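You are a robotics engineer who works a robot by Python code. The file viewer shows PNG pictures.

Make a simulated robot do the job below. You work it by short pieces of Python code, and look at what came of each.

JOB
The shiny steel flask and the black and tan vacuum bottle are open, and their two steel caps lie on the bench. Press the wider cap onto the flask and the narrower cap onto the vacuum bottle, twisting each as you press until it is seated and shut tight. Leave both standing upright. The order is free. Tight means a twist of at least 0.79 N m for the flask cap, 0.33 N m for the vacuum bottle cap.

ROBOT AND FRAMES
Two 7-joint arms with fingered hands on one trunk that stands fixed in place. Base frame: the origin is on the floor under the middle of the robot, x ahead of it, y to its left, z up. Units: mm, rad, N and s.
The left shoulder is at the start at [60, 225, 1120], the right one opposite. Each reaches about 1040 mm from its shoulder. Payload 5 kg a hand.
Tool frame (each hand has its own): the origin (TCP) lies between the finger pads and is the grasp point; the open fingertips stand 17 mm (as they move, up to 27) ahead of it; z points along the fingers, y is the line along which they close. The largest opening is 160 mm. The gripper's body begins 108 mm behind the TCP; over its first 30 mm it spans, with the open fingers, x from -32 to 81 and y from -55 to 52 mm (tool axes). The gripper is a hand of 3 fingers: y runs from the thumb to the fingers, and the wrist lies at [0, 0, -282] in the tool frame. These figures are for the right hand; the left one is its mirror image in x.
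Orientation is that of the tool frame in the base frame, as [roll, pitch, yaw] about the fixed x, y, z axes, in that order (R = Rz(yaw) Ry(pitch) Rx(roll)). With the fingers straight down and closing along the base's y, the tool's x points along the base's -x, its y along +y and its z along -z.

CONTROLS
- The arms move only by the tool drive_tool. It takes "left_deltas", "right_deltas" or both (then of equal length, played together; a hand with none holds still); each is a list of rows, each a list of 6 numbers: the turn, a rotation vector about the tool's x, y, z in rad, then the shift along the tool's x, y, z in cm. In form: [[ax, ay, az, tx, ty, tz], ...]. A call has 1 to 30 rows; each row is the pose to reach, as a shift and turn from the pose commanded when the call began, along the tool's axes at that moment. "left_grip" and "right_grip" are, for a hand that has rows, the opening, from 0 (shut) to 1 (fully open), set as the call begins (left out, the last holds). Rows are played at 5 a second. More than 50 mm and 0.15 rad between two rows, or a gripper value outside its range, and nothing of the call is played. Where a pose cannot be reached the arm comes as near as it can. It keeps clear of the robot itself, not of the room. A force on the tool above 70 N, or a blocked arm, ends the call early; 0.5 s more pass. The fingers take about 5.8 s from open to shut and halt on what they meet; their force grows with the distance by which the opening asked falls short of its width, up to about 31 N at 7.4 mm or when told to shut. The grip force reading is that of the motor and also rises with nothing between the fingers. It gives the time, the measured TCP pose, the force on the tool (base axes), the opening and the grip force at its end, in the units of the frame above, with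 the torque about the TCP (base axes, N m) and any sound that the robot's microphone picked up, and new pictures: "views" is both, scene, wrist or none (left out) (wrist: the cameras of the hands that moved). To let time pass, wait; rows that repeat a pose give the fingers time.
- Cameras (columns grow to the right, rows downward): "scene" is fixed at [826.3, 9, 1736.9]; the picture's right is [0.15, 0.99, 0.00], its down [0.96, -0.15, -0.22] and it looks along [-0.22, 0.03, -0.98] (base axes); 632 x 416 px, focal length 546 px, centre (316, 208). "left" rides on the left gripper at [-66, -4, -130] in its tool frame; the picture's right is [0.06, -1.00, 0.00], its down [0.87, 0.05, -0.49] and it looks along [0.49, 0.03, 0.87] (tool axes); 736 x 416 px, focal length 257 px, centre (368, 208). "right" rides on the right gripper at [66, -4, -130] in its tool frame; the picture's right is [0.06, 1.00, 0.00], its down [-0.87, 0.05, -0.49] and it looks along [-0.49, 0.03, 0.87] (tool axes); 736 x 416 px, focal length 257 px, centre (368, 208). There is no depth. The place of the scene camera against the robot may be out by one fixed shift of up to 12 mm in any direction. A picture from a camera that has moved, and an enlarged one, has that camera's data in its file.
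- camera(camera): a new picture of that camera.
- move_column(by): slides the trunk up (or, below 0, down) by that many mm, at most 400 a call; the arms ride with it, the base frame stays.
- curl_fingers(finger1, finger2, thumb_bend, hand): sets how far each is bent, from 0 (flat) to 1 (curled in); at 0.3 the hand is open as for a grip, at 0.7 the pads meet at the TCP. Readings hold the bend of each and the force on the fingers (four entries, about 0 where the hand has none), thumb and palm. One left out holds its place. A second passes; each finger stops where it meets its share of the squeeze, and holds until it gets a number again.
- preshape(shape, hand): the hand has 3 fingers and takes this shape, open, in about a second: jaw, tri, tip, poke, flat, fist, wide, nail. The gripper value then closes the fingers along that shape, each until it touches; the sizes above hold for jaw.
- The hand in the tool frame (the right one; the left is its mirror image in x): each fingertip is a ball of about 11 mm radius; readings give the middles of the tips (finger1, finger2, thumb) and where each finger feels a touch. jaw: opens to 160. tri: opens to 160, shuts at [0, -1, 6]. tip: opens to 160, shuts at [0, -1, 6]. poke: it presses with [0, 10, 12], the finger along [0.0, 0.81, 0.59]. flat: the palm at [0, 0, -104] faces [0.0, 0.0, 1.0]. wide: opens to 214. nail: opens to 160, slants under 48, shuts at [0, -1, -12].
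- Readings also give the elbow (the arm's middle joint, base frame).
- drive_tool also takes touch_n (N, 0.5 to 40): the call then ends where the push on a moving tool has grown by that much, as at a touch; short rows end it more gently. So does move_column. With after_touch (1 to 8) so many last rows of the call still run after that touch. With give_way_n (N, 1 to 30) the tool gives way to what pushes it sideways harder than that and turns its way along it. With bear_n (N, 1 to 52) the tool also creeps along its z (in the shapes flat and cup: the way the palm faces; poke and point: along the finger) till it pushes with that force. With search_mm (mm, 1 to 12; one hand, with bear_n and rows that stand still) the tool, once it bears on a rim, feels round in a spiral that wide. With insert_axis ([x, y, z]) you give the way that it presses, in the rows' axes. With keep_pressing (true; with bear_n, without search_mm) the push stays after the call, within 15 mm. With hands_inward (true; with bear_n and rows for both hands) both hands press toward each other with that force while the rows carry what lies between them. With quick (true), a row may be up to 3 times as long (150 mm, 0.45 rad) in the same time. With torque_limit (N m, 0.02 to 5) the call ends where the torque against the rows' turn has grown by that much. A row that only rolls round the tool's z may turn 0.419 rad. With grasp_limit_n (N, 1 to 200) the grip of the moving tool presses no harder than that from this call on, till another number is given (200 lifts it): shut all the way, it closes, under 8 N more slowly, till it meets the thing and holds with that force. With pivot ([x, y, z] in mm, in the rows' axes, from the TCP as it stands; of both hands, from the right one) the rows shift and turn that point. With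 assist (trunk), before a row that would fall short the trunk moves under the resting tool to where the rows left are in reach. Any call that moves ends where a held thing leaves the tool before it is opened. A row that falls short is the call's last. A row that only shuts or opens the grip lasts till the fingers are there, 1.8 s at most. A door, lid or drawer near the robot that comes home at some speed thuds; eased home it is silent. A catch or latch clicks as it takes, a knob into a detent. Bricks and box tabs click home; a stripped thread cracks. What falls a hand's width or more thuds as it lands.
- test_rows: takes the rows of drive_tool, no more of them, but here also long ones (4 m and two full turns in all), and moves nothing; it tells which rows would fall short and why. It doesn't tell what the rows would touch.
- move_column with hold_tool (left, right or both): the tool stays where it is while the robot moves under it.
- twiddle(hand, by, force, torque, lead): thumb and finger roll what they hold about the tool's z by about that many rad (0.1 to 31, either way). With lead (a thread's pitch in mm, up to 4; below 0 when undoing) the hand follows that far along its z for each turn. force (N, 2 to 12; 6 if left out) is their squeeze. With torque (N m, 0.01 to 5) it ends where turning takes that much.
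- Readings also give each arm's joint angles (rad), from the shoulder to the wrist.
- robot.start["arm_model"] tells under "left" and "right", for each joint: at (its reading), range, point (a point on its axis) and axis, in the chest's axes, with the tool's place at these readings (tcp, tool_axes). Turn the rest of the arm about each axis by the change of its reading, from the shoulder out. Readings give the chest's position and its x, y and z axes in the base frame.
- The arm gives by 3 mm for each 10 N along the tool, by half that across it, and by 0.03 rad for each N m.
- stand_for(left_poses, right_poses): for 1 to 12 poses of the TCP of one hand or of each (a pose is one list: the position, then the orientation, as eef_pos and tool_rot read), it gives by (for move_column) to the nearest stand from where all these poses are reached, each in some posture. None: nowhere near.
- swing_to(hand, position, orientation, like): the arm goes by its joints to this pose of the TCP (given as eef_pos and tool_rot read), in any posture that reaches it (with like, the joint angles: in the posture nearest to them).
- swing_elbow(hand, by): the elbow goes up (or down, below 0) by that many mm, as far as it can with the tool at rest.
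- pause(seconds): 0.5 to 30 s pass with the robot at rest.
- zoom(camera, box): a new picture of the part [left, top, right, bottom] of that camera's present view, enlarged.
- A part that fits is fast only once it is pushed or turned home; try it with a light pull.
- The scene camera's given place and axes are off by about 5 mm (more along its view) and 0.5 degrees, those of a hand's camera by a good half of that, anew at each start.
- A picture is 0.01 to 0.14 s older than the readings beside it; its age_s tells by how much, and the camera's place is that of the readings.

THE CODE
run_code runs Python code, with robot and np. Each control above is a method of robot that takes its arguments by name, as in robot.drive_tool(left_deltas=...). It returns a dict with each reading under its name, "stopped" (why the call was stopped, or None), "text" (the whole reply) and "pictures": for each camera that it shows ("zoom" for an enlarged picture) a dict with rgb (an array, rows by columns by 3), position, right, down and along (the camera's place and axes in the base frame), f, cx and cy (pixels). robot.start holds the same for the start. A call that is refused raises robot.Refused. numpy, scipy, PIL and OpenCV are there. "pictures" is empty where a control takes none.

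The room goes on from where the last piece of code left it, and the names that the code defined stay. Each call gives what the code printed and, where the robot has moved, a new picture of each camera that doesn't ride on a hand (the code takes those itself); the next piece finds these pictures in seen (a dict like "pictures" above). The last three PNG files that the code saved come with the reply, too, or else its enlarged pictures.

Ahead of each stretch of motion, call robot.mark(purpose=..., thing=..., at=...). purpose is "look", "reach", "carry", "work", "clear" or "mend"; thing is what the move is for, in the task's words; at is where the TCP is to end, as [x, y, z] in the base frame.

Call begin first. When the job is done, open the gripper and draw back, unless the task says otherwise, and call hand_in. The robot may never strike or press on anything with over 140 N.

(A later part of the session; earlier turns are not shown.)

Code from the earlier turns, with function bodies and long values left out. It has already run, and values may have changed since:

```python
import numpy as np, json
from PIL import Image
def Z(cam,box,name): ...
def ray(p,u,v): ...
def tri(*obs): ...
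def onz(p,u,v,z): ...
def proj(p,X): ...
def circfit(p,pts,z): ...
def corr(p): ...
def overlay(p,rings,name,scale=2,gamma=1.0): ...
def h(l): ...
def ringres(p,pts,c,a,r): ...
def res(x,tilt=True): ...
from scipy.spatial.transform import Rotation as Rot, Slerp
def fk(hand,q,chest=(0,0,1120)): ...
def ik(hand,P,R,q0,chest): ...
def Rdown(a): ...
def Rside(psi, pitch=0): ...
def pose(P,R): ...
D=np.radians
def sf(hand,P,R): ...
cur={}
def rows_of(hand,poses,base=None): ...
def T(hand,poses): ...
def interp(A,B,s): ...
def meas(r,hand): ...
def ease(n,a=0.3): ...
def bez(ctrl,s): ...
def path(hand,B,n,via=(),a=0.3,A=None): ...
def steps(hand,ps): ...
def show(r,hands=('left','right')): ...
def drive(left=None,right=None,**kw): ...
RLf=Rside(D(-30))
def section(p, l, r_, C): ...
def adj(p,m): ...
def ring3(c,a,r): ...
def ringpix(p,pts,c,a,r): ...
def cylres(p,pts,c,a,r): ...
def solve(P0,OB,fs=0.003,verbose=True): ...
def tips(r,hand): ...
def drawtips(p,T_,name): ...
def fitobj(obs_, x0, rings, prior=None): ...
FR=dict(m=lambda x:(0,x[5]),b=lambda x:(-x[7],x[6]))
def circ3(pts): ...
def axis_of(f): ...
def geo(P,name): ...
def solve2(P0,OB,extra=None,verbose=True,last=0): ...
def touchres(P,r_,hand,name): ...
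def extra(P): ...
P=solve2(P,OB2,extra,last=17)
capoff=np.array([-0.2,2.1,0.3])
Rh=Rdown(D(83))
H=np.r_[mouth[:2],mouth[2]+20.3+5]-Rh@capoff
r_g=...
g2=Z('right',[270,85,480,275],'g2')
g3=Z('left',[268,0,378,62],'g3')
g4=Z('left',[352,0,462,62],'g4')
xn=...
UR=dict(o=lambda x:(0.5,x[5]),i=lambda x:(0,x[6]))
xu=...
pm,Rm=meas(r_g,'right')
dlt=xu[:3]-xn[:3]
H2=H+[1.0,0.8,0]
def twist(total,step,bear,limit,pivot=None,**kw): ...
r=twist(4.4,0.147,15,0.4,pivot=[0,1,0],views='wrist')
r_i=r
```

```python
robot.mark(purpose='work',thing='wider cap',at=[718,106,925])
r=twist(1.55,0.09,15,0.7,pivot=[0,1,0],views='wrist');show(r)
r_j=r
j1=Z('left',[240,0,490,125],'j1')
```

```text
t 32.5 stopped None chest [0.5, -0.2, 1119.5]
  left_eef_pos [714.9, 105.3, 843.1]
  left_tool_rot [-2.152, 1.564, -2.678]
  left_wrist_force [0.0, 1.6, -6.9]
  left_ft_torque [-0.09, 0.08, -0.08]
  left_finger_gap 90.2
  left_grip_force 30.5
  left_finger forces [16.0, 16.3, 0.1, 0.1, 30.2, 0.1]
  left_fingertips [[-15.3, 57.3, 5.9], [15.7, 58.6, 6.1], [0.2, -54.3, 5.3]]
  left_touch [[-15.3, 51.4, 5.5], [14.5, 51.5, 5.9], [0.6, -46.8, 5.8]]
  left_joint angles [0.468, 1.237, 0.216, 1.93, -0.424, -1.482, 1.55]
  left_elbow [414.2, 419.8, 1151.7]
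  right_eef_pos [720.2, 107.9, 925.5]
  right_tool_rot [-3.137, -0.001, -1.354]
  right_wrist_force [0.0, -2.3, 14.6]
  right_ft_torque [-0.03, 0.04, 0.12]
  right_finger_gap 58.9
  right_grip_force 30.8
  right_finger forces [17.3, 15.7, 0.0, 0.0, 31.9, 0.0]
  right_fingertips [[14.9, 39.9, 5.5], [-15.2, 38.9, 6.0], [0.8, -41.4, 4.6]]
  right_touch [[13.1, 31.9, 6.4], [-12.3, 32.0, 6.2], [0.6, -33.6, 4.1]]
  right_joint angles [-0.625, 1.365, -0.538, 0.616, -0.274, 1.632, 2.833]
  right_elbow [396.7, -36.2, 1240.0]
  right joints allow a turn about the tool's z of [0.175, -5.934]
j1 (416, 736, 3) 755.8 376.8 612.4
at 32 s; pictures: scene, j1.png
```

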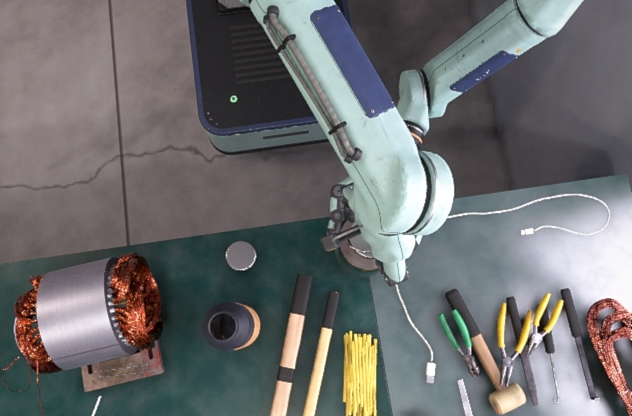

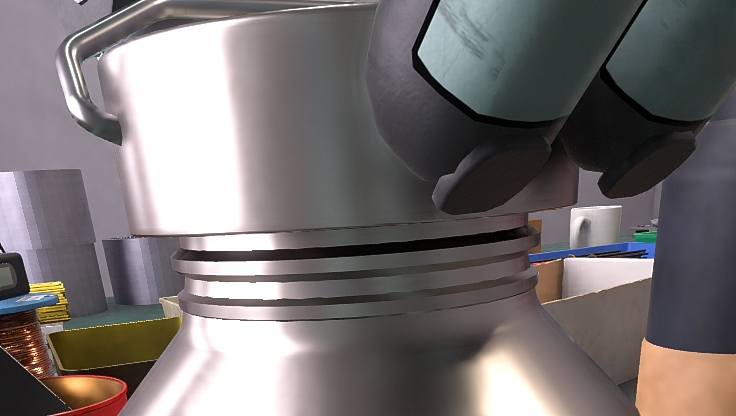

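```python
robot.mark(purpose='work',thing='wider cap',at=[719,107.5,925])
r=drive(right=[cur['right']],right_grip=0.565);show(r,['right'])
cur['right']=meas(r,'right')
def yaw_a(R): return np.arctan2(-R[1,0],-R[0,0])
def spin(hand,Pend,dang,n,via=(),a=.3,Rend=None):
    # turn about the base z by dang (ccw +) while moving; ends level
    P0_,R0_=cur[hand];a0=yaw_a(R0_);E=Rot.from_matrix(R0_@Rdown(a0).T).as_rotvec()
    return [(bez([P0_,*via,Pend],s),Rot.from_rotvec(E*(1-s)).as_matrix()@Rdown(a0+dang*s)) for s in ease(n,a)]
pj,Rj=meas(r_j,'right');pi_,Ri=meas(r_i,'right')
axis_xy=((pj+Rj@[0,.9,0])+(pi_+Ri@[0,.9,0]))[:2]/2;print(axis_xy)
if r['right_finger_gap']>86:
    Re=Rdown(yaw_a(cur['right'][1])+2.93)
    ps=spin('right',np.r_[axis_xy,924.0]-Re@[0,1.3,0],2.93,11,a=.25);print(steps('right',ps))
    r=drive(right=ps,quick=True,views='wrist');show(r,['right'])
    k1=Z('left',[200,0,530,150],'k1');k2=Z('right',[250,90,490,290],'k2')
```

```text
right err [-0.3 -1.9 -8.2] [0.    0.008 0.   ]
t 34.0 stopped None chest [0.5, 0.9, 1119.6]
  right_eef_pos [719.9, 106.0, 917.3]
  right_tool_rot [3.138, 0.001, -1.354]
  right_wrist_force [-0.1, 0.1, 0.8]
  right_mean force [0.07, -0.23, 4.34]
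  right_ft_torque [-0.04, 0.03, -0.05]
  right_finger_gap 88.9
  right_grip_force 0.1
  right_finger forces [0.0, 0.0, 0.0, 0.1, 0.0, 0.0]
  right_fingertips [[14.7, 54.7, 6.4], [-15.1, 55.7, 6.6], [0.0, -56.6, 3.9]]
  right_joint angles [-0.618, 1.374, -0.534, 0.614, -0.271, 1.628, 2.833]
  right_elbow [400.6, -36.0, 1234.9]
  right joints allow a turn about the tool's z of [0.175, -5.934]
[718.84640132 106.6114805 ]
(np.float64(0.9), 0.355)
right err [-0.1  1.  -1.9] [-0.003 -0.001  0.   ]
t 36.8 stopped None chest [0.5, 0.9, 1119.6]
  right_eef_pos [717.4, 107.6, 922.1]
  right_tool_rot [3.141, 0.003, 1.576]
  right_wrist_force [-0.5, 0.3, -0.7]
  right_ft_torque [0.01, -0.01, 0.03]
  right_finger_gap 89.0
  right_grip_force 0.0
  right_finger forces [0.0, 0.0, 0.0, 0.0, 0.0, 0.0]
  right_fingertips [[14.7, 54.7, 6.4], [-15.1, 55.7, 6.6], [0.0, -56.6, 3.9]]
  right_joint angles [-0.517, 1.314, -0.122, 0.646, -0.679, 1.611, 0.049]
  right_elbow [411.8, -67.1, 1245.3]
  right joints allow a turn about the tool's z of [3.142, -3.142]
k1 (416, 736, 3) 572.6 374.7 463.9
k2 (416, 736, 3) 534.0 363.8 245.4
at 37 s; pictures: scene, k1.png, k2.png
```

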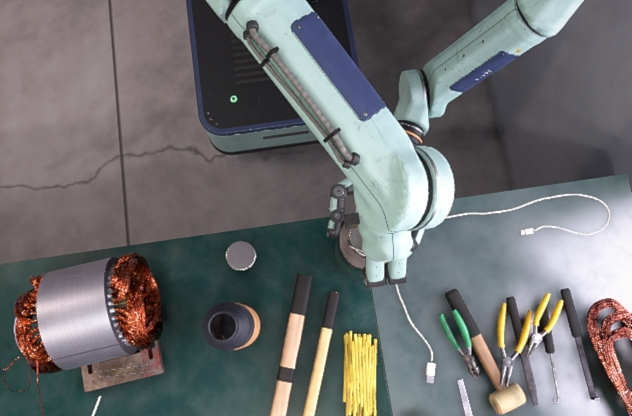

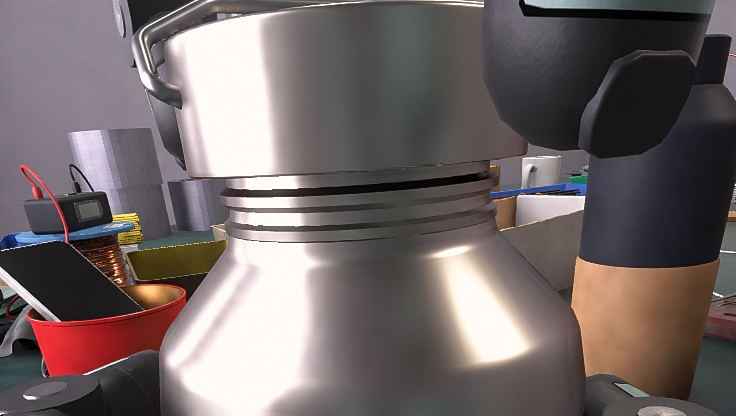

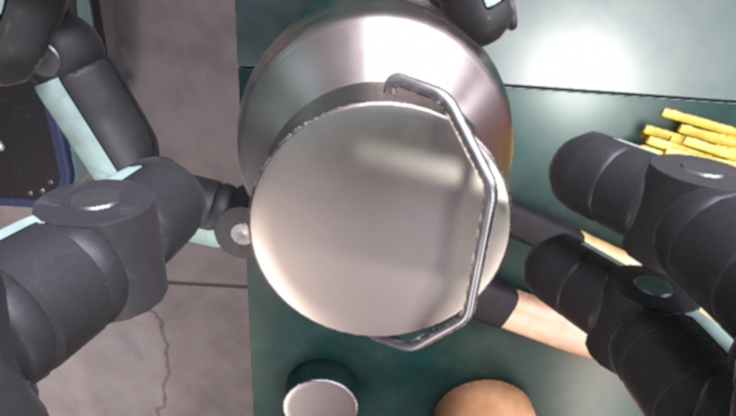

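```python
robot.mark(purpose='work',thing='wider cap',at=[718,106.6,922])
r=drive(right=[cur['right']],right_grip=0.0);show(r,['right'])
if r['right_grip_force']>28:
    r=twist(2.7,0.09,15,0.7,pivot=[0,1.2,0],views='wrist');show(r)
    r_k=r
    k3=Z('left',[240,0,490,125],'k3')
```

```text
right err [-0.   0.1 -2.9] [-0.002 -0.005 -0.002]
t 39.2 stopped None chest [0.7, 0.9, 1119.6]
  right_eef_pos [717.5, 106.7, 921.1]
  right_tool_rot [3.137, 0.002, 1.574]
  right_wrist_force [0.4, -1.2, -2.6]
  right_mean force [-0.12, -0.12, -0.07]
  right_ft_torque [-0.01, -0.09, -0.01]
  right_finger_gap 57.9
  right_grip_force 31.1
  right_finger forces [15.0, 15.3, 0.0, 0.0, 30.1, 0.0]
  right_fingertips [[15.3, 39.1, 6.6], [-14.9, 41.0, 6.4], [-0.2, -38.8, 4.1]]
  right_touch [[11.8, 32.8, 6.3], [-12.9, 34.2, 7.0], [-0.3, -30.4, 4.4]]
  right_joint angles [-0.517, 1.312, -0.122, 0.653, -0.677, 1.604, 0.056]
  right_elbow [407.2, -67.4, 1249.4]
  right joints allow a turn about the tool's z of [3.142, -3.142]
t 43.8 stopped stopped in row 20 (right hand): the torque grew by the amount asked; the commanded pose is now the measured one chest [0.6, 0.9, 1119.4]
  left_eef_pos [714.8, 105.6, 842.5]
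  left_tool_rot [-2.195, 1.564, -2.732]
  left_wrist_force [-0.5, 0.4, -5.7]
  left_ft_torque [-0.05, 0.04, -0.06]
  left_finger_gap 90.6
  left_grip_force 31.1
  left_finger forces [15.2, 16.4, 0.0, 0.1, 30.8, 0.1]
  left_fingertips [[-15.3, 57.3, 5.9], [15.7, 58.6, 6.1], [0.2, -54.3, 5.3]]
  left_touch [[-14.7, 51.0, 5.2], [14.9, 50.5, 5.0], [-0.1, -47.0, 5.9]]
  left_joint angles [0.468, 1.234, 0.213, 1.929, -0.442, -1.475, 1.559]
  left_elbow [412.3, 416.1, 1153.5]
  right_eef_pos [720.4, 109.1, 921.0]
  right_tool_rot [3.138, -0.01, -0.093]
  right_wrist_force [-0.2, -0.6, 1.7]
  right_ft_torque [-0.13, 0.02, 0.1]
  right_finger_gap 57.9
  right_grip_force 31.0
  right_finger forces [17.3, 17.3, 0.0, 0.0, 31.8, 0.1]
  right_fingertips [[15.3, 39.1, 6.6], [-14.9, 41.0, 6.4], [-0.2, -38.8, 4.1]]
  right_touch [[12.3, 33.4, 6.0], [-11.9, 33.8, 5.7], [0.5, -31.0, 4.7]]
  right_joint angles [-0.59, 1.344, -0.382, 0.63, -0.422, 1.604, 1.637]
  right_elbow [397.4, -48.5, 1244.5]
  right joints allow a turn about the tool's z of [1.571, -4.712]
  stopped in row 20 (right hand) the torque grew by the amount asked; the commanded pose is now the measured one
k3 (416, 736, 3) 755.8 376.8 612.4
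at 44 s; pictures: scene, k3.png
```

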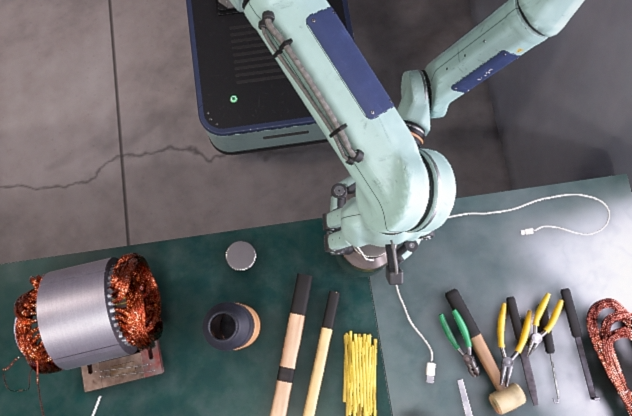

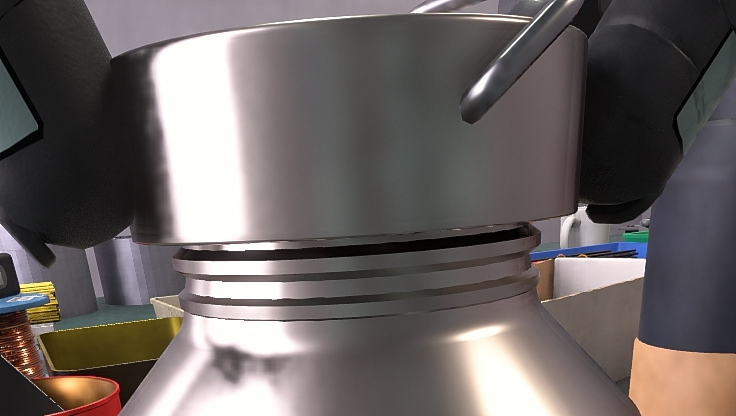

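```python
robot.mark(purpose='work',thing='wider cap',at=[720,109,921])
r=twist(0.45,0.015,15,0.9,pivot=[0,1.5,0],views='wrist');show(r)
r_l=r
k4=Z('left',[240,0,490,125],'k4')
```

```text
t 47.4 stopped stopped in row 10 (right hand): the torque grew by the amount asked; the commanded pose is now the measured one chest [0.4, 0.8, 1119.3]
  left_eef_pos [714.8, 105.2, 842.5]
  left_tool_rot [-2.211, 1.563, -2.777]
  left_wrist_force [1.7, 1.3, -5.4]
  left_ft_torque [-0.02, -0.02, -0.33]
  left_finger_gap 90.6
  left_grip_force 30.9
  left_finger forces [15.7, 16.9, 0.0, 0.0, 30.7, 0.0]
  left_fingertips [[-15.6, 59.1, 5.6], [15.7, 58.6, 6.1], [0.2, -54.3, 5.3]]
  left_touch [[-15.0, 51.1, 5.1], [14.9, 50.8, 4.8], [0.6, -47.0, 6.0]]
  left_joint angles [0.464, 1.227, 0.199, 1.916, -0.482, -1.457, 1.585]
  left_elbow [412.0, 417.3, 1154.4]
  right_eef_pos [720.9, 109.0, 920.8]
  right_tool_rot [3.132, -0.015, -0.168]
  right_wrist_force [-1.0, -0.3, 2.3]
  right_ft_torque [-0.07, 0.04, 0.26]
  right_finger_gap 57.9
  right_grip_force 30.7
  right_finger forces [17.5, 17.4, 0.0, 0.0, 31.9, 0.0]
  right_fingertips [[15.3, 39.1, 6.6], [-14.9, 41.0, 6.4], [-0.2, -38.8, 4.1]]
  right_touch [[11.7, 32.8, 6.1], [-11.9, 33.4, 6.4], [0.8, -31.4, 4.1]]
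  right_joint angles [-0.597, 1.347, -0.4, 0.63, -0.412, 1.6, 1.712]
  right_elbow [396.6, -44.2, 1241.0]
  right joints allow a turn about the tool's z of [1.396, -4.887]
  stopped in row 10 (right hand) the torque grew by the amount asked; the commanded pose is now the measured one
k4 (416, 736, 3) 755.8 376.8 612.4
at 47 s; pictures: scene, k4.png
```

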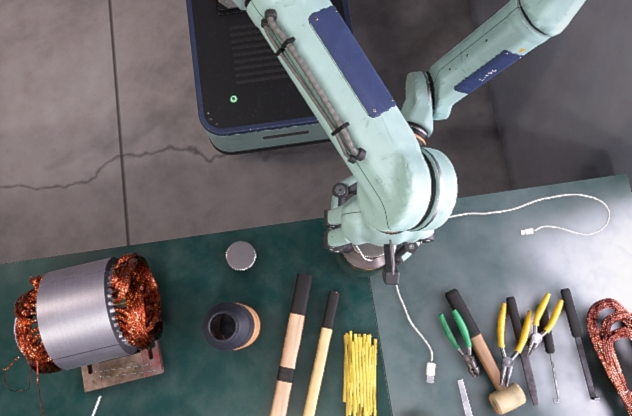

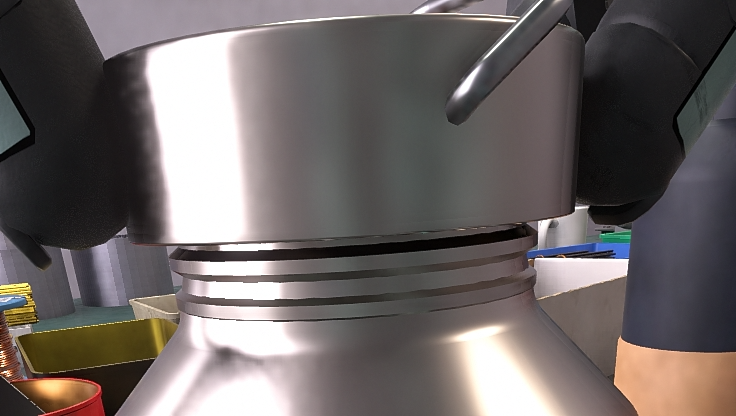

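```python
print([l for l in (r_k['text']+'\n'+r_l['text']).splitlines() if 'sound' in l.lower() or 'heard' in l.lower()])
from scipy.interpolate import PchipInterpolator
def poly(ctrl,n,a=.2,rad=25):
    # rounded polyline, evenly eased along its length
    c=[np.array(p,float) for p in ctrl];pts=[c[0]]
    rads=rad if hasattr(rad,'__len__') else [rad]*(len(c)-2)
    for i in range(1,len(c)-1):
        u=c[i-1]-c[i];v=c[i+1]-c[i]
        ru=min(rads[i-1],np.linalg.norm(u)/2);rv=min(rads[i-1],np.linalg.norm(v)/2)
        pts+=[bez([c[i]+u/np.linalg.norm(u)*ru,c[i],c[i]+v/np.linalg.norm(v)*rv],s) for s in np.linspace(0,1,12)]
    pts=np.array(pts+[c[-1]]);L=np.r_[0,np.cumsum(np.linalg.norm(np.diff(pts,axis=0),axis=1))]
    return np.array([[np.interp(s*L[-1],L,pts[:,k]) for k in range(3)] for s in ease(n,a)])
robot.mark(purpose='clear',thing='wider cap',at=[719,107,965])
r=drive(right=[cur['right']],right_grip=0.45);print(r['right_finger_gap'],r['right_finger forces'])
p0,R0_=cur['right'];a0=yaw_a(R0_)
if a0>0:a0-=2*np.pi
N=24
pos=poly([p0,[719,107,972],[695,-107.4,972],[699.6,-107.4,800]],N,a=.2,rad=[16,70])
aa=np.r_[np.zeros(5),ease(14,.25),np.ones(5)]*(D(35)-a0)+a0
pr=[(p,Rdown(a)) for p,a in zip(pos,aa)]
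print(np.c_[pos,np.degrees(aa)].round())
pL0=cur['left'][0]
pl=[cur['left']]*7+path('left',(pL0-112*RLf[:,2]+[0,0,12],RLf),10);pl+=[pl[-1]]*(N-len(pl))
print(steps('right',pr),steps('left',pl))
t=robot.test_rows(left_deltas=rows_of('left',pl),right_deltas=rows_of('right',pr));print(t['text'])
```

```text
[]
right err [ 0.3 -0.6 -0.7] [ 0.002 -0.001 -0.011]
73.1 [0.0, 0.0, 0.1, 0.1, 0.1, 0.0]
[[ 721.  109.  923. -190.]
 [ 721.  109.  930. -190.]
 [ 720.  108.  941. -190.]
 [ 720.  108.  956. -190.]
 [ 718.   97.  971. -190.]
 [ 716.   76.  972. -187.]
 [ 713.   55.  972. -177.]
 [ 711.   34.  972. -162.]
 [ 708.   13.  972. -141.]
 [ 706.   -8.  972. -120.]
 [ 704.  -29.  972.  -99.]
 [ 701.  -50.  971.  -77.]
 [ 699.  -71.  967.  -56.]
 [ 698.  -88.  956.  -34.]
 [ 697. -100.  939.  -13.]
 [ 697. -106.  918.    8.]
 [ 697. -107.  897.   23.]
 [ 698. -107.  876.   32.]
 [ 698. -107.  855.   35.]
 [ 699. -107.  835.   35.]
 [ 699. -107.  820.   35.]
 [ 699. -107.  809.   35.]
 [ 700. -107.  802.   35.]
 [ 700. -107.  800.   35.]]
(np.float64(21.2), 0.373) (np.float64(16.1), 0.0)
every row is in reach
left fingertips at the last pose, as now bent (base frame): [[656.0, 212.0, 868.0], [655.0, 211.0, 838.0], [595.0, 115.0, 854.0]]
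right fingertips at the last pose, as now bent (base frame): [[659.0, -77.0, 791.0], [683.0, -59.0, 791.0], [725.0, -147.0, 793.0]]
at 49 s; pictures: scene
```

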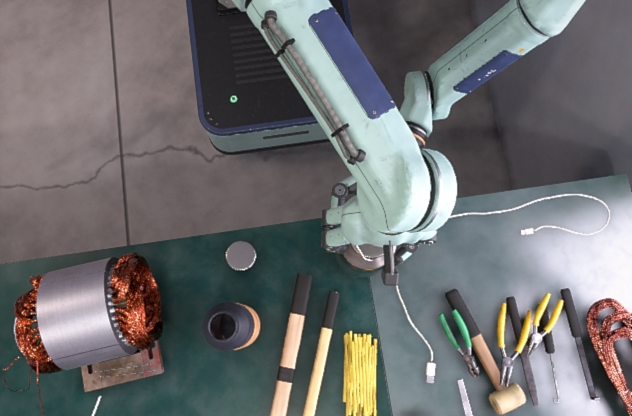

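```python
robot.mark(purpose='reach',thing='narrower cap',at=[699.6,-107.4,781])
r=drive(left=pl,right=pr,left_grip=0.77,quick=True,views='wrist');show(r)
r_m=r
Image.fromarray(r['pictures']['left']['rgb']).save('l4.png')
m1=Z('right',[260,90,480,270],'m1')
m2=Z('left',[470,100,640,210],'m2')
```

```text
left err [0.3 0.8 1.2] [-0.004  0.008 -0.03 ]
right err [-3.   0.4 -2.1] [ 0.003 -0.    -0.008]
t 54.7 stopped None chest [0.4, 0.8, 1119.9]
  left_eef_pos [619.8, 162.8, 854.4]
  left_tool_rot [-2.168, 1.562, -2.722]
  left_wrist_force [-0.5, 0.4, -0.2]
  left_ft_torque [-0.02, -0.01, -0.03]
  left_finger_gap 123.7
  left_grip_force 0.0
  left_finger forces [0.0, 0.0, 0.0, 0.0, 0.0, 0.0]
  left_fingertips [[-14.7, 72.6, 6.1], [15.2, 72.2, 6.2], [0.1, -73.1, 4.3]]
  left_joint angles [0.634, 1.134, 0.143, 2.171, -0.567, -1.609, 1.548]
  left_elbow [369.7, 475.8, 1171.1]
  right_eef_pos [696.6, -107.0, 797.9]
  right_tool_rot [3.139, 0.002, -2.539]
  right_wrist_force [-0.6, -0.2, 0.4]
  right_ft_torque [0.01, 0.02, -0.01]
  right_finger_gap 72.2
  right_grip_force 0.0
  right_finger forces [0.1, 0.0, 0.1, 0.0, 0.0, 0.0]
  right_fingertips [[14.9, 46.8, 5.6], [-15.0, 47.9, 6.0], [0.0, -48.1, 3.6]]
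  right_joint angles [-0.016, 1.101, 0.236, 1.299, -1.009, 1.1, -1.857]
  right_elbow [435.4, -263.4, 1262.8]
  left joints allow a turn about the tool's z of [5.934, -4.363]
  right joints allow a turn about the tool's z of [6.283, -1.222]
m1 (416, 736, 3) 593.3 363.4 272.7
m2 (416, 736, 3) 970.9 -339.2 408.4
at 55 s; pictures: scene, l4.png, m1.png, m2.png
```

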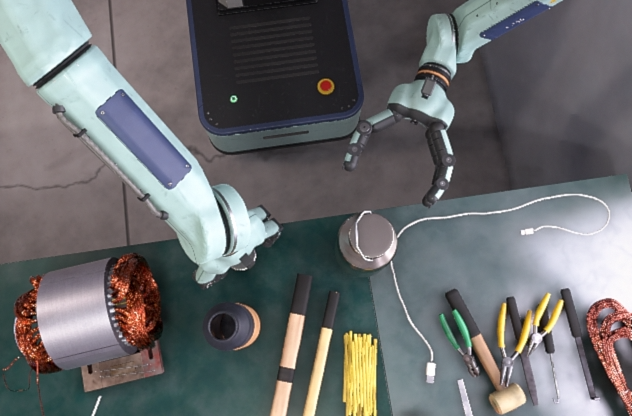

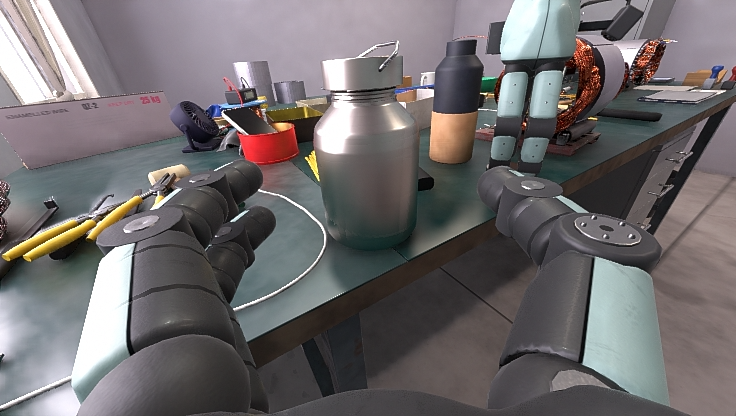

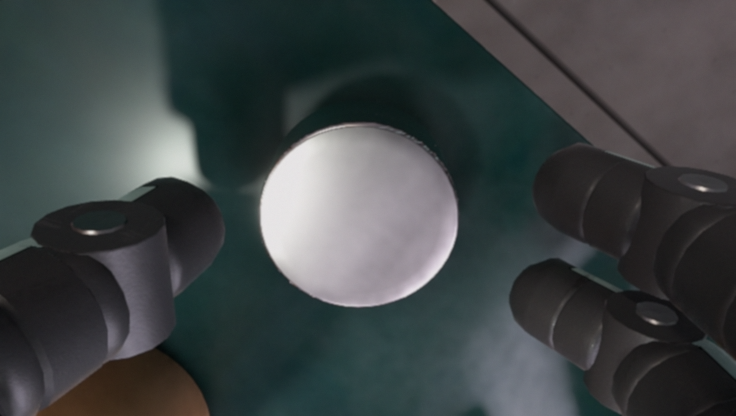

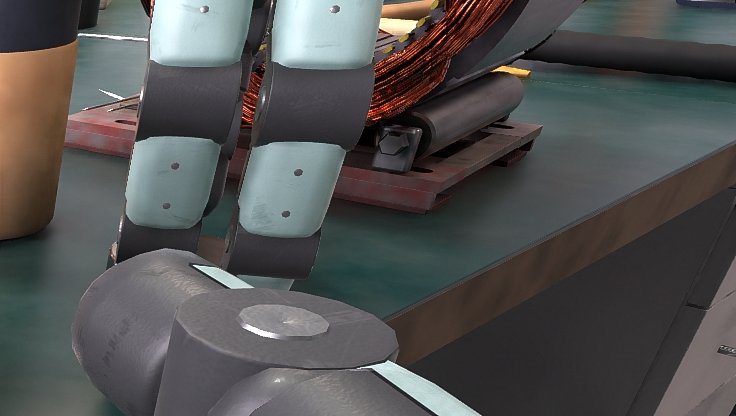

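```python
cur['left']=meas(r,'left')
scm=[(259,215),(272,170),(305,138),(360,122),(410,136),(445,168),(459,215),(445,263),(410,294),(360,307),(310,296),(274,263)]
for z_ in (780,782,784):print(z_,circfit(adj(m1,P['mR']),scm,z_))
c=circfit(adj(m1,P['mR']),scm,781.5)[0]
Rs=Rdown(D(35))
G=np.r_[(c[:2]+P['sc'][:2])/2,781.0]-Rs@[0,1.5,0];print(G)
if np.linalg.norm(c[:2]-P['sc'][:2])<3:
    robot.mark(purpose='reach',thing='narrower cap',at=list(map(float,G)))
    r=drive(right=path('right',(G,Rs),4),touch_n=3,views='wrist');show(r,['right'])
    n1=Z('right',[260,90,480,270],'n1')
```

```text
780 (array([ 702.7, -106.9,   25.7]), 0.29)
782 (array([ 702. , -107.4,   25.4]), 0.28)
784 (array([ 701.2, -108. ,   25. ]), 0.28)
[ 701.61616365 -108.59352477  781.        ]
right err [-1.6  0.2 -2.1] [ 0.002  0.001 -0.008]
t 56.0 stopped None chest [0.3, 0.7, 1119.9]
  right_eef_pos [700.0, -108.4, 778.9]
  right_tool_rot [3.139, 0.0, -2.539]
  right_wrist_force [0.7, -1.0, 0.9]
  right_ft_torque [0.06, 0.06, 0.03]
  right_finger_gap 72.2
  right_grip_force 0.1
  right_finger forces [0.6, 0.0, 0.0, 0.0, 0.0, 0.0]
  right_fingertips [[14.9, 46.8, 5.6], [-15.0, 47.9, 6.0], [0.0, -48.1, 3.6]]
  right_touch [[16.4, 47.6, 18.6], None, None]
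  right_joint angles [-0.007, 1.134, 0.23, 1.279, -1.011, 1.079, -1.854]
  right_elbow [439.7, -259.4, 1250.2]
  right joints allow a turn about the tool's z of [6.283, -1.222]
n1 (416, 736, 3) 593.3 363.4 272.7
at 56 s; pictures: scene, n1.png
```

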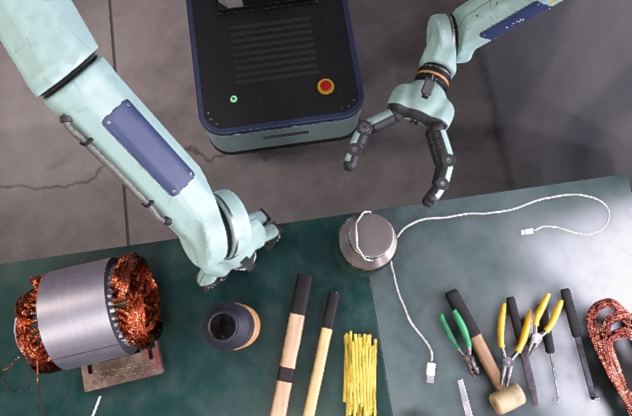

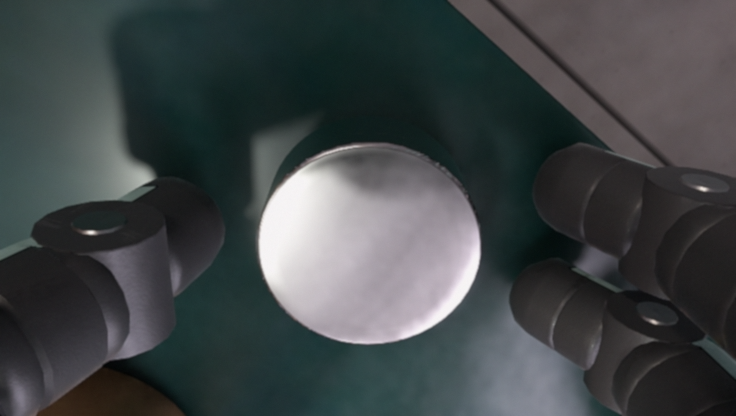

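```python
scn=[(257,245),(272,196),(310,160),(368,143),(425,158),(465,195),(482,247),(466,297),(425,332),(370,345),(315,333),(274,297)]
c=circfit(adj(n1,P['mR']),scn,781.5)[0];pm,Rm=meas(r,'right');ct=Rm.T@(np.r_[c[:2],781.5]-pm);print(c,ct)
cur['right']=(pm,Rm)
sh=np.clip(np.array([ct[0]-0,ct[1]-2.5,0]),-2,2)
r=drive(right=[(pm+Rm@sh+[0,0,2],Rm)]);
r=drive(right=[cur['right']],right_grip=0.0,views='wrist');show(r,['right'])
r_n=r
n2=Z('right',[260,90,480,270],'n2')
```

```text
[ 699.8 -106.5   25.5] [-0.91210894  1.68544227 -2.59563896]
right err [ 0.2  0.6 -1.1] [ 0.001 -0.002 -0.   ]
right err [ 0.2  0.6 -1.3] [ 0.001 -0.002 -0.   ]
t 58.5 stopped None chest [0.4, 0.8, 1119.8]
  right_eef_pos [701.4, -108.0, 779.6]
  right_tool_rot [3.139, 0.002, -2.539]
  right_wrist_force [0.0, -0.3, -0.4]
  right_mean force [-0.19, -0.06, 0.29]
  right_ft_torque [0.0, 0.0, -0.01]
  right_finger_gap 43.8
  right_grip_force 31.2
  right_finger forces [14.2, 14.1, 0.0, 0.0, 28.3, 0.0]
  right_fingertips [[15.1, 31.3, 5.6], [-15.4, 30.2, 6.6], [0.1, -33.0, 4.3]]
  right_touch [[11.8, 23.3, 4.9], [-12.0, 22.7, 6.4], [0.5, -25.3, 2.2]]
  right_joint angles [-0.009, 1.133, 0.23, 1.278, -1.011, 1.082, -1.855]
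  right_elbow [440.0, -260.1, 1250.5]
  right joints allow a turn about the tool's z of [6.283, -1.222]
n2 (416, 736, 3) 593.3 363.4 272.7
at 59 s; pictures: scene, n2.png
```

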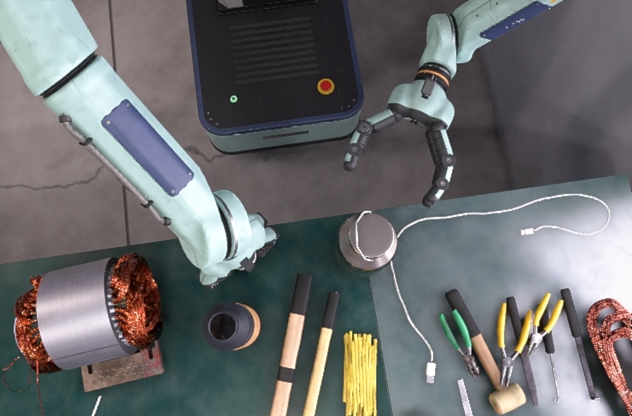

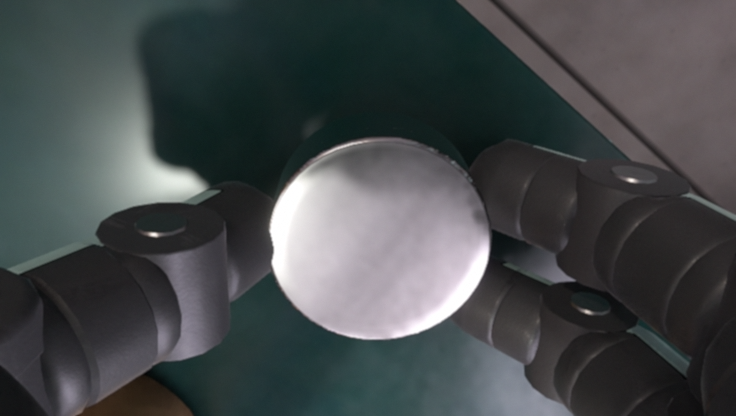

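```python
RLb=Rside(D(-18));bot=np.array([818.3,-127.0,871.0])
N=21
Gb=bot-1.5*RLb[:,2]
posL=poly([cur['left'][0],Gb-225*RLb[:,2],Gb],N,a=.25,rad=90)
pl=[(p,interp(cur['left'],(Gb,RLb),s)[1]) for p,s in zip(posL,np.r_[ease(13),np.ones(N-13)])]
W=np.array([745,-140,990.]);Rb=Rdown(D(74))
pr=path('right',(W,Rb),11,via=[cur['right'][0]+[0,0,110],[705,-112,990]]);pr+=[pr[-1]]*(N-len(pr))
def spheres(pose_,g,left):
    s=-1 if left else 1
    L=[(x,g+11,6,13) for x in(-15,15)]+[(x,g*.8+36,-18,15) for x in(-15,15)]+[(x,g*.45+60,-58,18) for x in(-15,15)]+[(0,-g-11,5,13),(0,-g*.8-30,-22,15),(0,-g*.45-52,-55,18),(0,0,-135,60),(0,0,-220,55),(s*66,0,-135,30)]
    L=np.array(L,float);return pose_[0]+L[:,:3]@pose_[1].T,L[:,3]
for i in range(N):
    a,ra=spheres(pl[i],54,True);b,rb=spheres(pr[i],21,False)
    hh=(np.linalg.norm(a[:,None]-b[None],axis=2)-ra[:,None]-rb[None]).min()
    fl_=(np.linalg.norm(a[:,:2]-[718,107],axis=1)-ra-50).min()
    bo_=(np.linalg.norm(a[:,:2]-bot[:2],axis=1)-ra-36).min()
    m=b[:,2]-rb<942;bo2=(np.linalg.norm(b[m,:2]-bot[:2],axis=1)-rb[m]-36).min() if m.any() else 99
    print(i,pl[i][0].round(),pr[i][0].round(),'hands',round(hh),'flask',round(fl_),'bottle',round(bo_),round(bo2),'ymin',round((a[:,1]-ra).min()))
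print(steps('left',pl),steps('right',pr))
t=robot.test_rows(left_deltas=rows_of('left',pl),right_deltas=rows_of('right',pr));print(t['text'])
```

```text
0 [620. 160. 855.] [ 701. -109.  787.] hands 137 flask 58 bottle 275 22 ymin 89
1 [619. 153. 855.] [ 701. -109.  807.] hands 130 flask 52 bottle 269 22 ymin 81
2 [618. 140. 856.] [ 702. -109.  838.] hands 124 flask 43 bottle 260 22 ymin 68
3 [617. 122. 857.] [ 703. -110.  876.] hands 125 flask 32 bottle 248 21 ymin 50
4 [615.  99. 859.] [ 706. -112.  911.] hands 125 flask 20 bottle 234 26 ymin 26
5 [613.  73. 861.] [ 711. -116.  941.] hands 128 flask 12 bottle 219 32 ymin -1
6 [611.  46. 863.] [ 718. -121.  965.] hands 136 flask 12 bottle 206 99 ymin -28
7 [609.  20. 865.] [ 727. -127.  981.] hands 143 flask 20 bottle 195 99 ymin -55
8 [612.  -7. 867.] [ 736. -134.  988.] hands 143 flask 32 bottle 183 99 ymin -82
9 [621. -32. 869.] [ 743. -138.  990.] hands 137 flask 40 bottle 168 99 ymin -108
10 [636. -54. 870.] [ 745. -140.  990.] hands 122 flask 44 bottle 150 99 ymin -131
11 [657. -70. 871.] [ 745. -140.  990.] hands 107 flask 45 bottle 128 99 ymin -148
12 [681. -82. 871.] [ 745. -140.  990.] hands 96 flask 45 bottle 105 99 ymin -160
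13 [706. -90. 871.] [ 745. -140.  990.] hands 89 flask 40 bottle 81 99 ymin -168
14 [731. -99. 871.] [ 745. -140.  990.] hands 86 flask 41 bottle 58 99 ymin -177
15 [ 756. -107.  871.] [ 745. -140.  990.] hands 65 flask 48 bottle 39 99 ymin -185
16 [ 778. -114.  871.] [ 745. -140.  990.] hands 49 flask 59 bottle 25 99 ymin -192
17 [ 795. -119.  871.] [ 745. -140.  990.] hands 37 flask 69 bottle 19 99 ymin -197
18 [ 807. -123.  871.] [ 745. -140.  990.] hands 28 flask 77 bottle 16 99 ymin -201
19 [ 814. -126.  871.] [ 745. -140.  990.] hands 23 flask 83 bottle 16 99 ymin -204
20 [ 817. -127.  871.] [ 745. -140.  990.] hands 21 flask 84 bottle 16 99 ymin -204
(np.float64(26.7), 0.026) (np.float64(38.3), 0.089)
every row is in reach
left fingertips at the last pose, as now bent (base frame): [[845.0, -57.0, 885.0], [845.0, -58.0, 855.0], [798.0, -195.0, 870.0]]
right fingertips at the last pose, as now bent (base frame): [[710.0, -146.0, 983.0], [720.0, -118.0, 983.0], [776.0, -150.0, 986.0]]
at 59 s; pictures: scene
```

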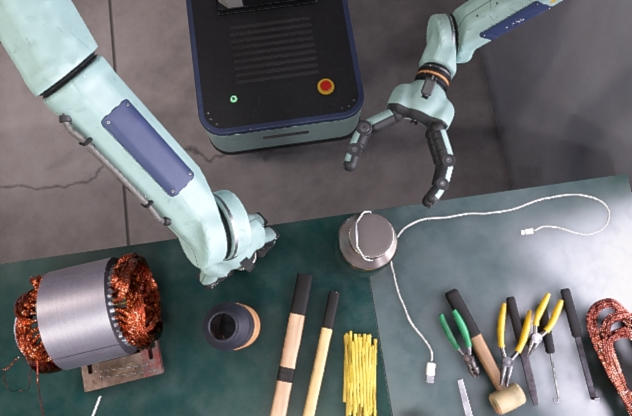

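```python
posL=poly([cur['left'][0],[590,85,860],Gb-238*RLb[:,2],Gb],N,a=.25,rad=[60,90])
pl=[(p,interp(cur['left'],(Gb,RLb),s)[1]) for p,s in zip(posL,np.r_[ease(13),np.ones(N-13)])]
W=np.array([748,-140,997.])
pr=path('right',(W,Rb),11,via=[cur['right'][0]+[0,0,110],[703,-112,997]]);pr+=[pr[-1]]*(N-len(pr))
print(min((np.linalg.norm(spheres(p,56,True)[0][:,:2]-[718,107],axis=1)-spheres(p,56,True)[1]-50).min() for p in pl),steps('left',pl),steps('right',pr))
t=robot.test_rows(left_deltas=rows_of('left',pl),right_deltas=rows_of('right',pr));print(t['text'])
if 'every row is in reach' in t['text']:
    robot.mark(purpose='reach',thing='vacuum bottle (left hand), while the right lifts the narrower cap',at=list(map(float,Gb)))
    r=drive(left=pl,right=pr,left_grip=0.66,views='wrist');show(r)
    r_o=r
    Image.fromarray(r['pictures']['left']['rgb']).save('l5.png');Image.fromarray(r['pictures']['right']['rgb']).save('r5.png')
    o1=Z('right',[260,90,480,270],'o1')
```

```text
30.75879621026874 (np.float64(27.9), 0.026) (np.float64(39.3), 0.089)
every row is in reach
left fingertips at the last pose, as now bent (base frame): [[845.0, -57.0, 885.0], [845.0, -58.0, 855.0], [798.0, -195.0, 870.0]]
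right fingertips at the last pose, as now bent (base frame): [[713.0, -146.0, 990.0], [723.0, -118.0, 990.0], [779.0, -150.0, 993.0]]
left err [ 0.   1.2 -1.6] [-0.001  0.    -0.002]
right err [-1.1 -0.1  0.1] [-0.002 -0.004 -0.007]
t 63.4 stopped None chest [0.4, 0.7, 1119.5]
  left_eef_pos [816.9, -125.3, 869.4]
  left_tool_rot [-1.317, 1.57, -1.633]
  left_wrist_force [0.2, -0.4, 0.3]
  left_ft_torque [0.03, -0.02, -0.03]
  left_finger_gap 104.6
  left_grip_force 0.1
  left_finger forces [0.0, 0.1, 0.0, 0.0, 0.0, 0.1]
  left_fingertips [[-14.4, 62.8, 5.6], [14.5, 62.4, 6.2], [-0.8, -64.2, 4.5]]
  left_joint angles [0.119, 1.574, 0.595, 1.496, 0.096, -1.4, 1.089]
  left_elbow [461.6, 235.4, 1080.0]
  right_eef_pos [746.9, -140.1, 997.1]
  right_tool_rot [-3.137, -0.001, -1.857]
  right_wrist_force [-0.5, -0.7, -1.1]
  right_ft_torque [-0.01, 0.02, -0.02]
  right_finger_gap 42.2
  right_grip_force 31.1
  right_finger forces [15.7, 15.4, 0.1, 0.0, 26.8, 0.1]
  right_fingertips [[15.1, 31.3, 5.6], [-14.8, 28.8, 6.1], [0.6, -31.8, 4.8]]
  right_touch [[12.3, 24.6, 6.2], [-11.5, 21.8, 5.7], [0.1, -24.7, 4.4]]
  right_joint angles [-0.072, 0.977, 0.29, 0.934, -1.091, 1.651, -2.951]
  right_elbow [409.4, -257.2, 1312.6]
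  left joints allow a turn about the tool's z of [5.76, -2.618]
  right joints allow a turn about the tool's z of [6.283, 0.0]
o1 (416, 736, 3) 593.3 363.4 272.7
at 63 s; pictures: scene, l5.png, r5.png, o1.png
```

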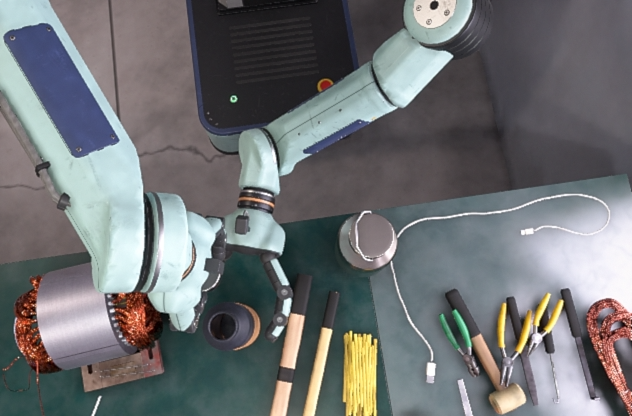

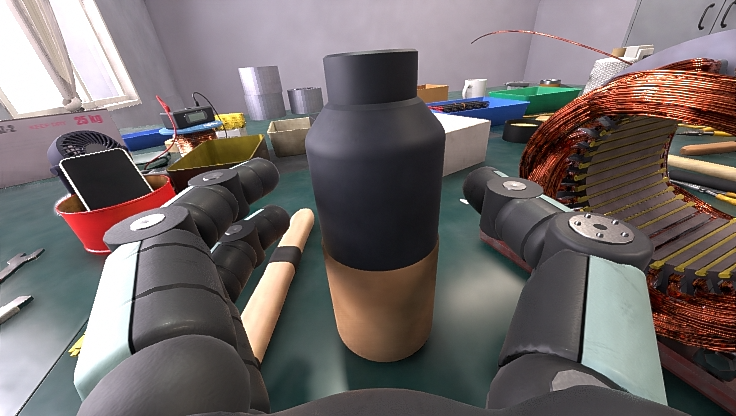

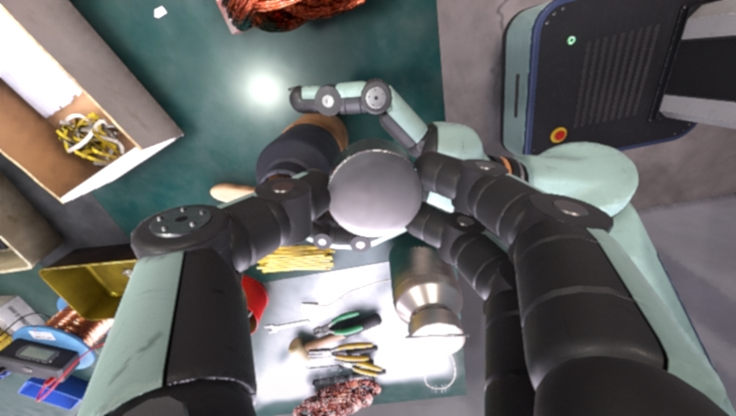

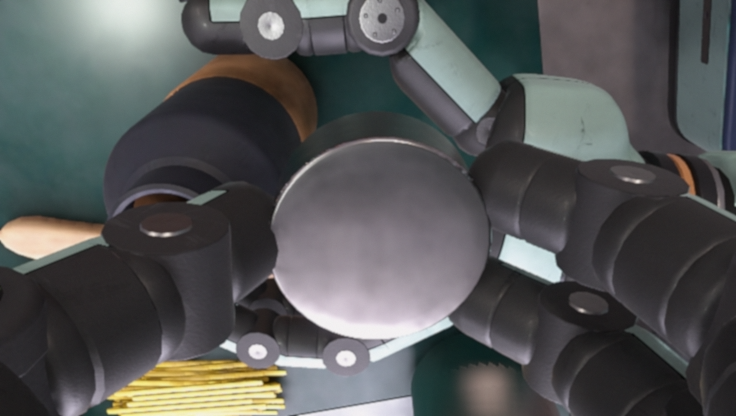

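```python
L5=r['pictures']['left']
BR=dict(m=lambda x:(0,21.0),d=lambda x:(-60,35.0),b=lambda x:(-178.5,36.25))
xb=fitobj([('c','mL',L5,[(323,60),(326,98),(418,56),(416.5,94)],'m'),('r','mL',L5,[(345,53),(370,51),(400,50)],'m'),('c','mL',L5,[(307,150),(321,235),(444.5,140),(438,235)],'d'),('c','mL',L5,[(325,265),(337,330),(437,260),(432,325)],'b'),('r','mL',L5,[(360,357),(385,362),(410,356)],'b')],[818,-127,940,0,0],BR,prior=lambda x:[x[3]/.003,x[4]/.003])
pm,Rm=meas(r,'left');bt=Rm.T@(np.r_[xb[:2],pm[2]]-pm);print('bottle in tool',bt)
sh=np.clip(bt[1],-4,4)*RLb[:,1]
robot.mark(purpose='reach',thing='vacuum bottle',at=list(map(float,Gb+sh)))
r=drive(left=path('left',(Gb+sh,RLb),3)+[(Gb+sh,RLb)]*7,left_grip=0.0,views='wrist');show(r,['left'])
Image.fromarray(r['pictures']['left']['rgb']).save('l6.png')
```

```text
[ 818.476 -130.013  942.585   -0.       0.002] +- [0.496 0.296 0.331 0.003 0.003]
    c mL m [ 0.   0.9  0.  -0.1]
    r mL m [-0.1  0.1 -0.6]
    c mL d [-0.3  0.6  0.   0.9]
    c mL b [0.3 0.6 0.4 1.1]
    r mL b [-0.1 -0.7  0. ]
bottle in tool [ 0.00366774 -3.98971955  2.96283641]
left err [-1.2  1.5 -0.4] [-0.002 -0.    -0.001]
t 65.7 stopped None chest [1.8, -0.3, 1118.1]
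  left_eef_pos [814.4, -128.8, 870.6]
  left_tool_rot [-1.17, 1.569, -1.485]
  left_wrist_force [0.7, 1.0, 0.8]
  left_mean force [0.32, 0.42, -0.17]
  left_ft_torque [0.01, 0.0, 0.0]
  left_finger_gap 63.8
  left_grip_force 31.2
  left_finger forces [14.2, 14.4, 0.1, 0.0, 27.7, 0.0]
  left_fingertips [[-15.4, 41.8, 6.5], [15.5, 41.9, 6.2], [0.8, -43.7, 5.2]]
  left_touch [[-15.4, 34.0, 6.6], [15.7, 34.3, 7.0], [0.6, -35.4, 3.6]]
  left_joint angles [0.103, 1.569, 0.583, 1.496, 0.113, -1.408, 1.101]
  left_elbow [461.1, 232.3, 1080.1]
  left joints allow a turn about the tool's z of [5.76, -2.618]
at 66 s; pictures: scene, l6.png
```

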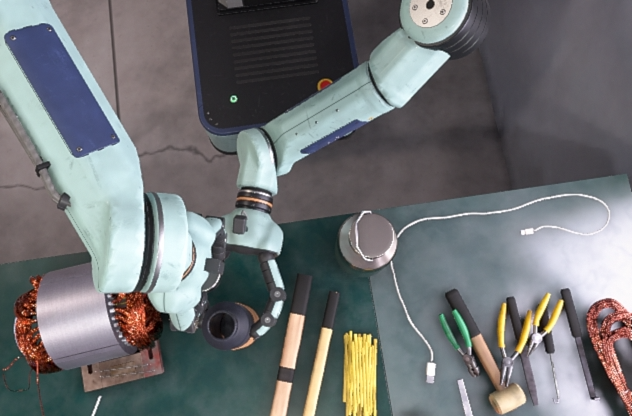

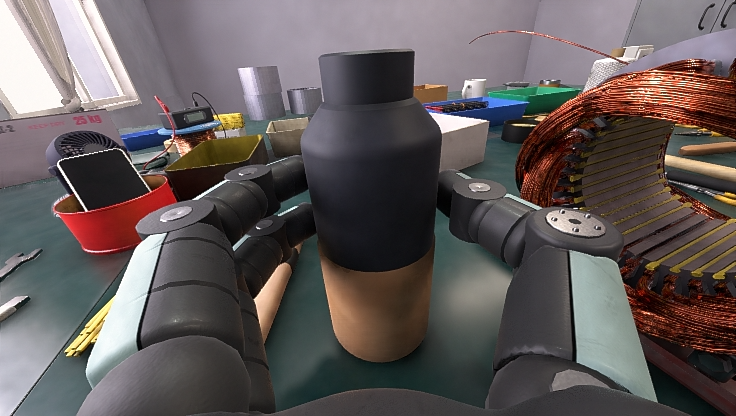

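```python
print(circ3(r_o['right_touch']+r['right_touch']))
p0=cur['left'][0];Tb=p0+[-40,0,-0.8]
pl=path('left',(Tb,RLb),9,via=[p0+[0,0,9],Tb+[0,0,9]],a=.4);pl+=[pl[-1]]*4
H=np.array([778.3,-127.5,967.5])-Rb@[-0.3,1.8,0]
pr=[cur['right']]*4+path('right',(H,Rdown(D(72))),9,via=[[H[0],H[1],995]])
robot.mark(purpose='carry',thing='vacuum bottle nearer, narrower cap over its mouth',at=list(map(float,H)))
r=drive(left=pl,right=pr,views='wrist');show(r)
r_p=r
p1=Z('left',[275,0,460,115],'p1');p2=Z('right',[260,80,480,260],'p2')
```

```text
[ 2.80052982  0.35203992 25.62134988]
left err [-0.1  1.3  0.3] [-0.002  0.    -0.002]
right err [-1.3 -0.4 -0.2] [-0.002 -0.007 -0.005]
t 68.8 stopped None chest [-0.5, -0.6, 1119.6]
  left_eef_pos [775.5, -129.0, 870.5]
  left_tool_rot [-1.414, 1.569, -1.73]
  left_wrist_force [-0.3, -0.3, -1.1]
  left_ft_torque [-0.03, 0.01, -0.02]
  left_finger_gap 64.0
  left_grip_force 31.1
  left_finger forces [14.7, 14.8, 0.0, 0.1, 29.0, 0.0]
  left_fingertips [[-15.4, 41.8, 6.5], [15.5, 41.9, 6.2], [0.8, -43.7, 5.2]]
  left_touch [[-15.3, 34.1, 7.5], [15.6, 34.5, 7.5], [0.4, -36.2, 4.0]]
  left_joint angles [0.141, 1.576, 0.613, 1.625, 0.145, -1.534, 1.087]
  left_elbow [461.4, 246.0, 1077.5]
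  right_eef_pos [778.6, -128.7, 967.3]
  right_tool_rot [-3.134, 0.0, -1.89]
  right_wrist_force [-0.2, 0.4, -0.7]
  right_ft_torque [0.02, 0.03, 0.02]
  right_finger_gap 41.6
  right_grip_force 31.3
  right_finger forces [15.9, 15.6, 0.1, 0.0, 26.9, 0.0]
  right_fingertips [[15.1, 31.3, 5.6], [-14.8, 28.8, 6.1], [0.6, -31.8, 4.8]]
  right_touch [[11.6, 23.8, 5.3], [-11.9, 22.3, 5.9], [-0.1, -24.8, 4.5]]
  right_joint angles [-0.04, 1.147, 0.454, 0.712, -1.306, 1.766, -2.976]
  right_elbow [438.5, -241.0, 1258.0]
  left joints allow a turn about the tool's z of [5.76, -2.618]
  right joints allow a turn about the tool's z of [6.109, 0.0]
p1 (416, 736, 3) 928.7 369.8 752.4
p2 (416, 736, 3) 593.3 363.4 295.8
at 69 s; pictures: scene, p1.png, p2.png
```

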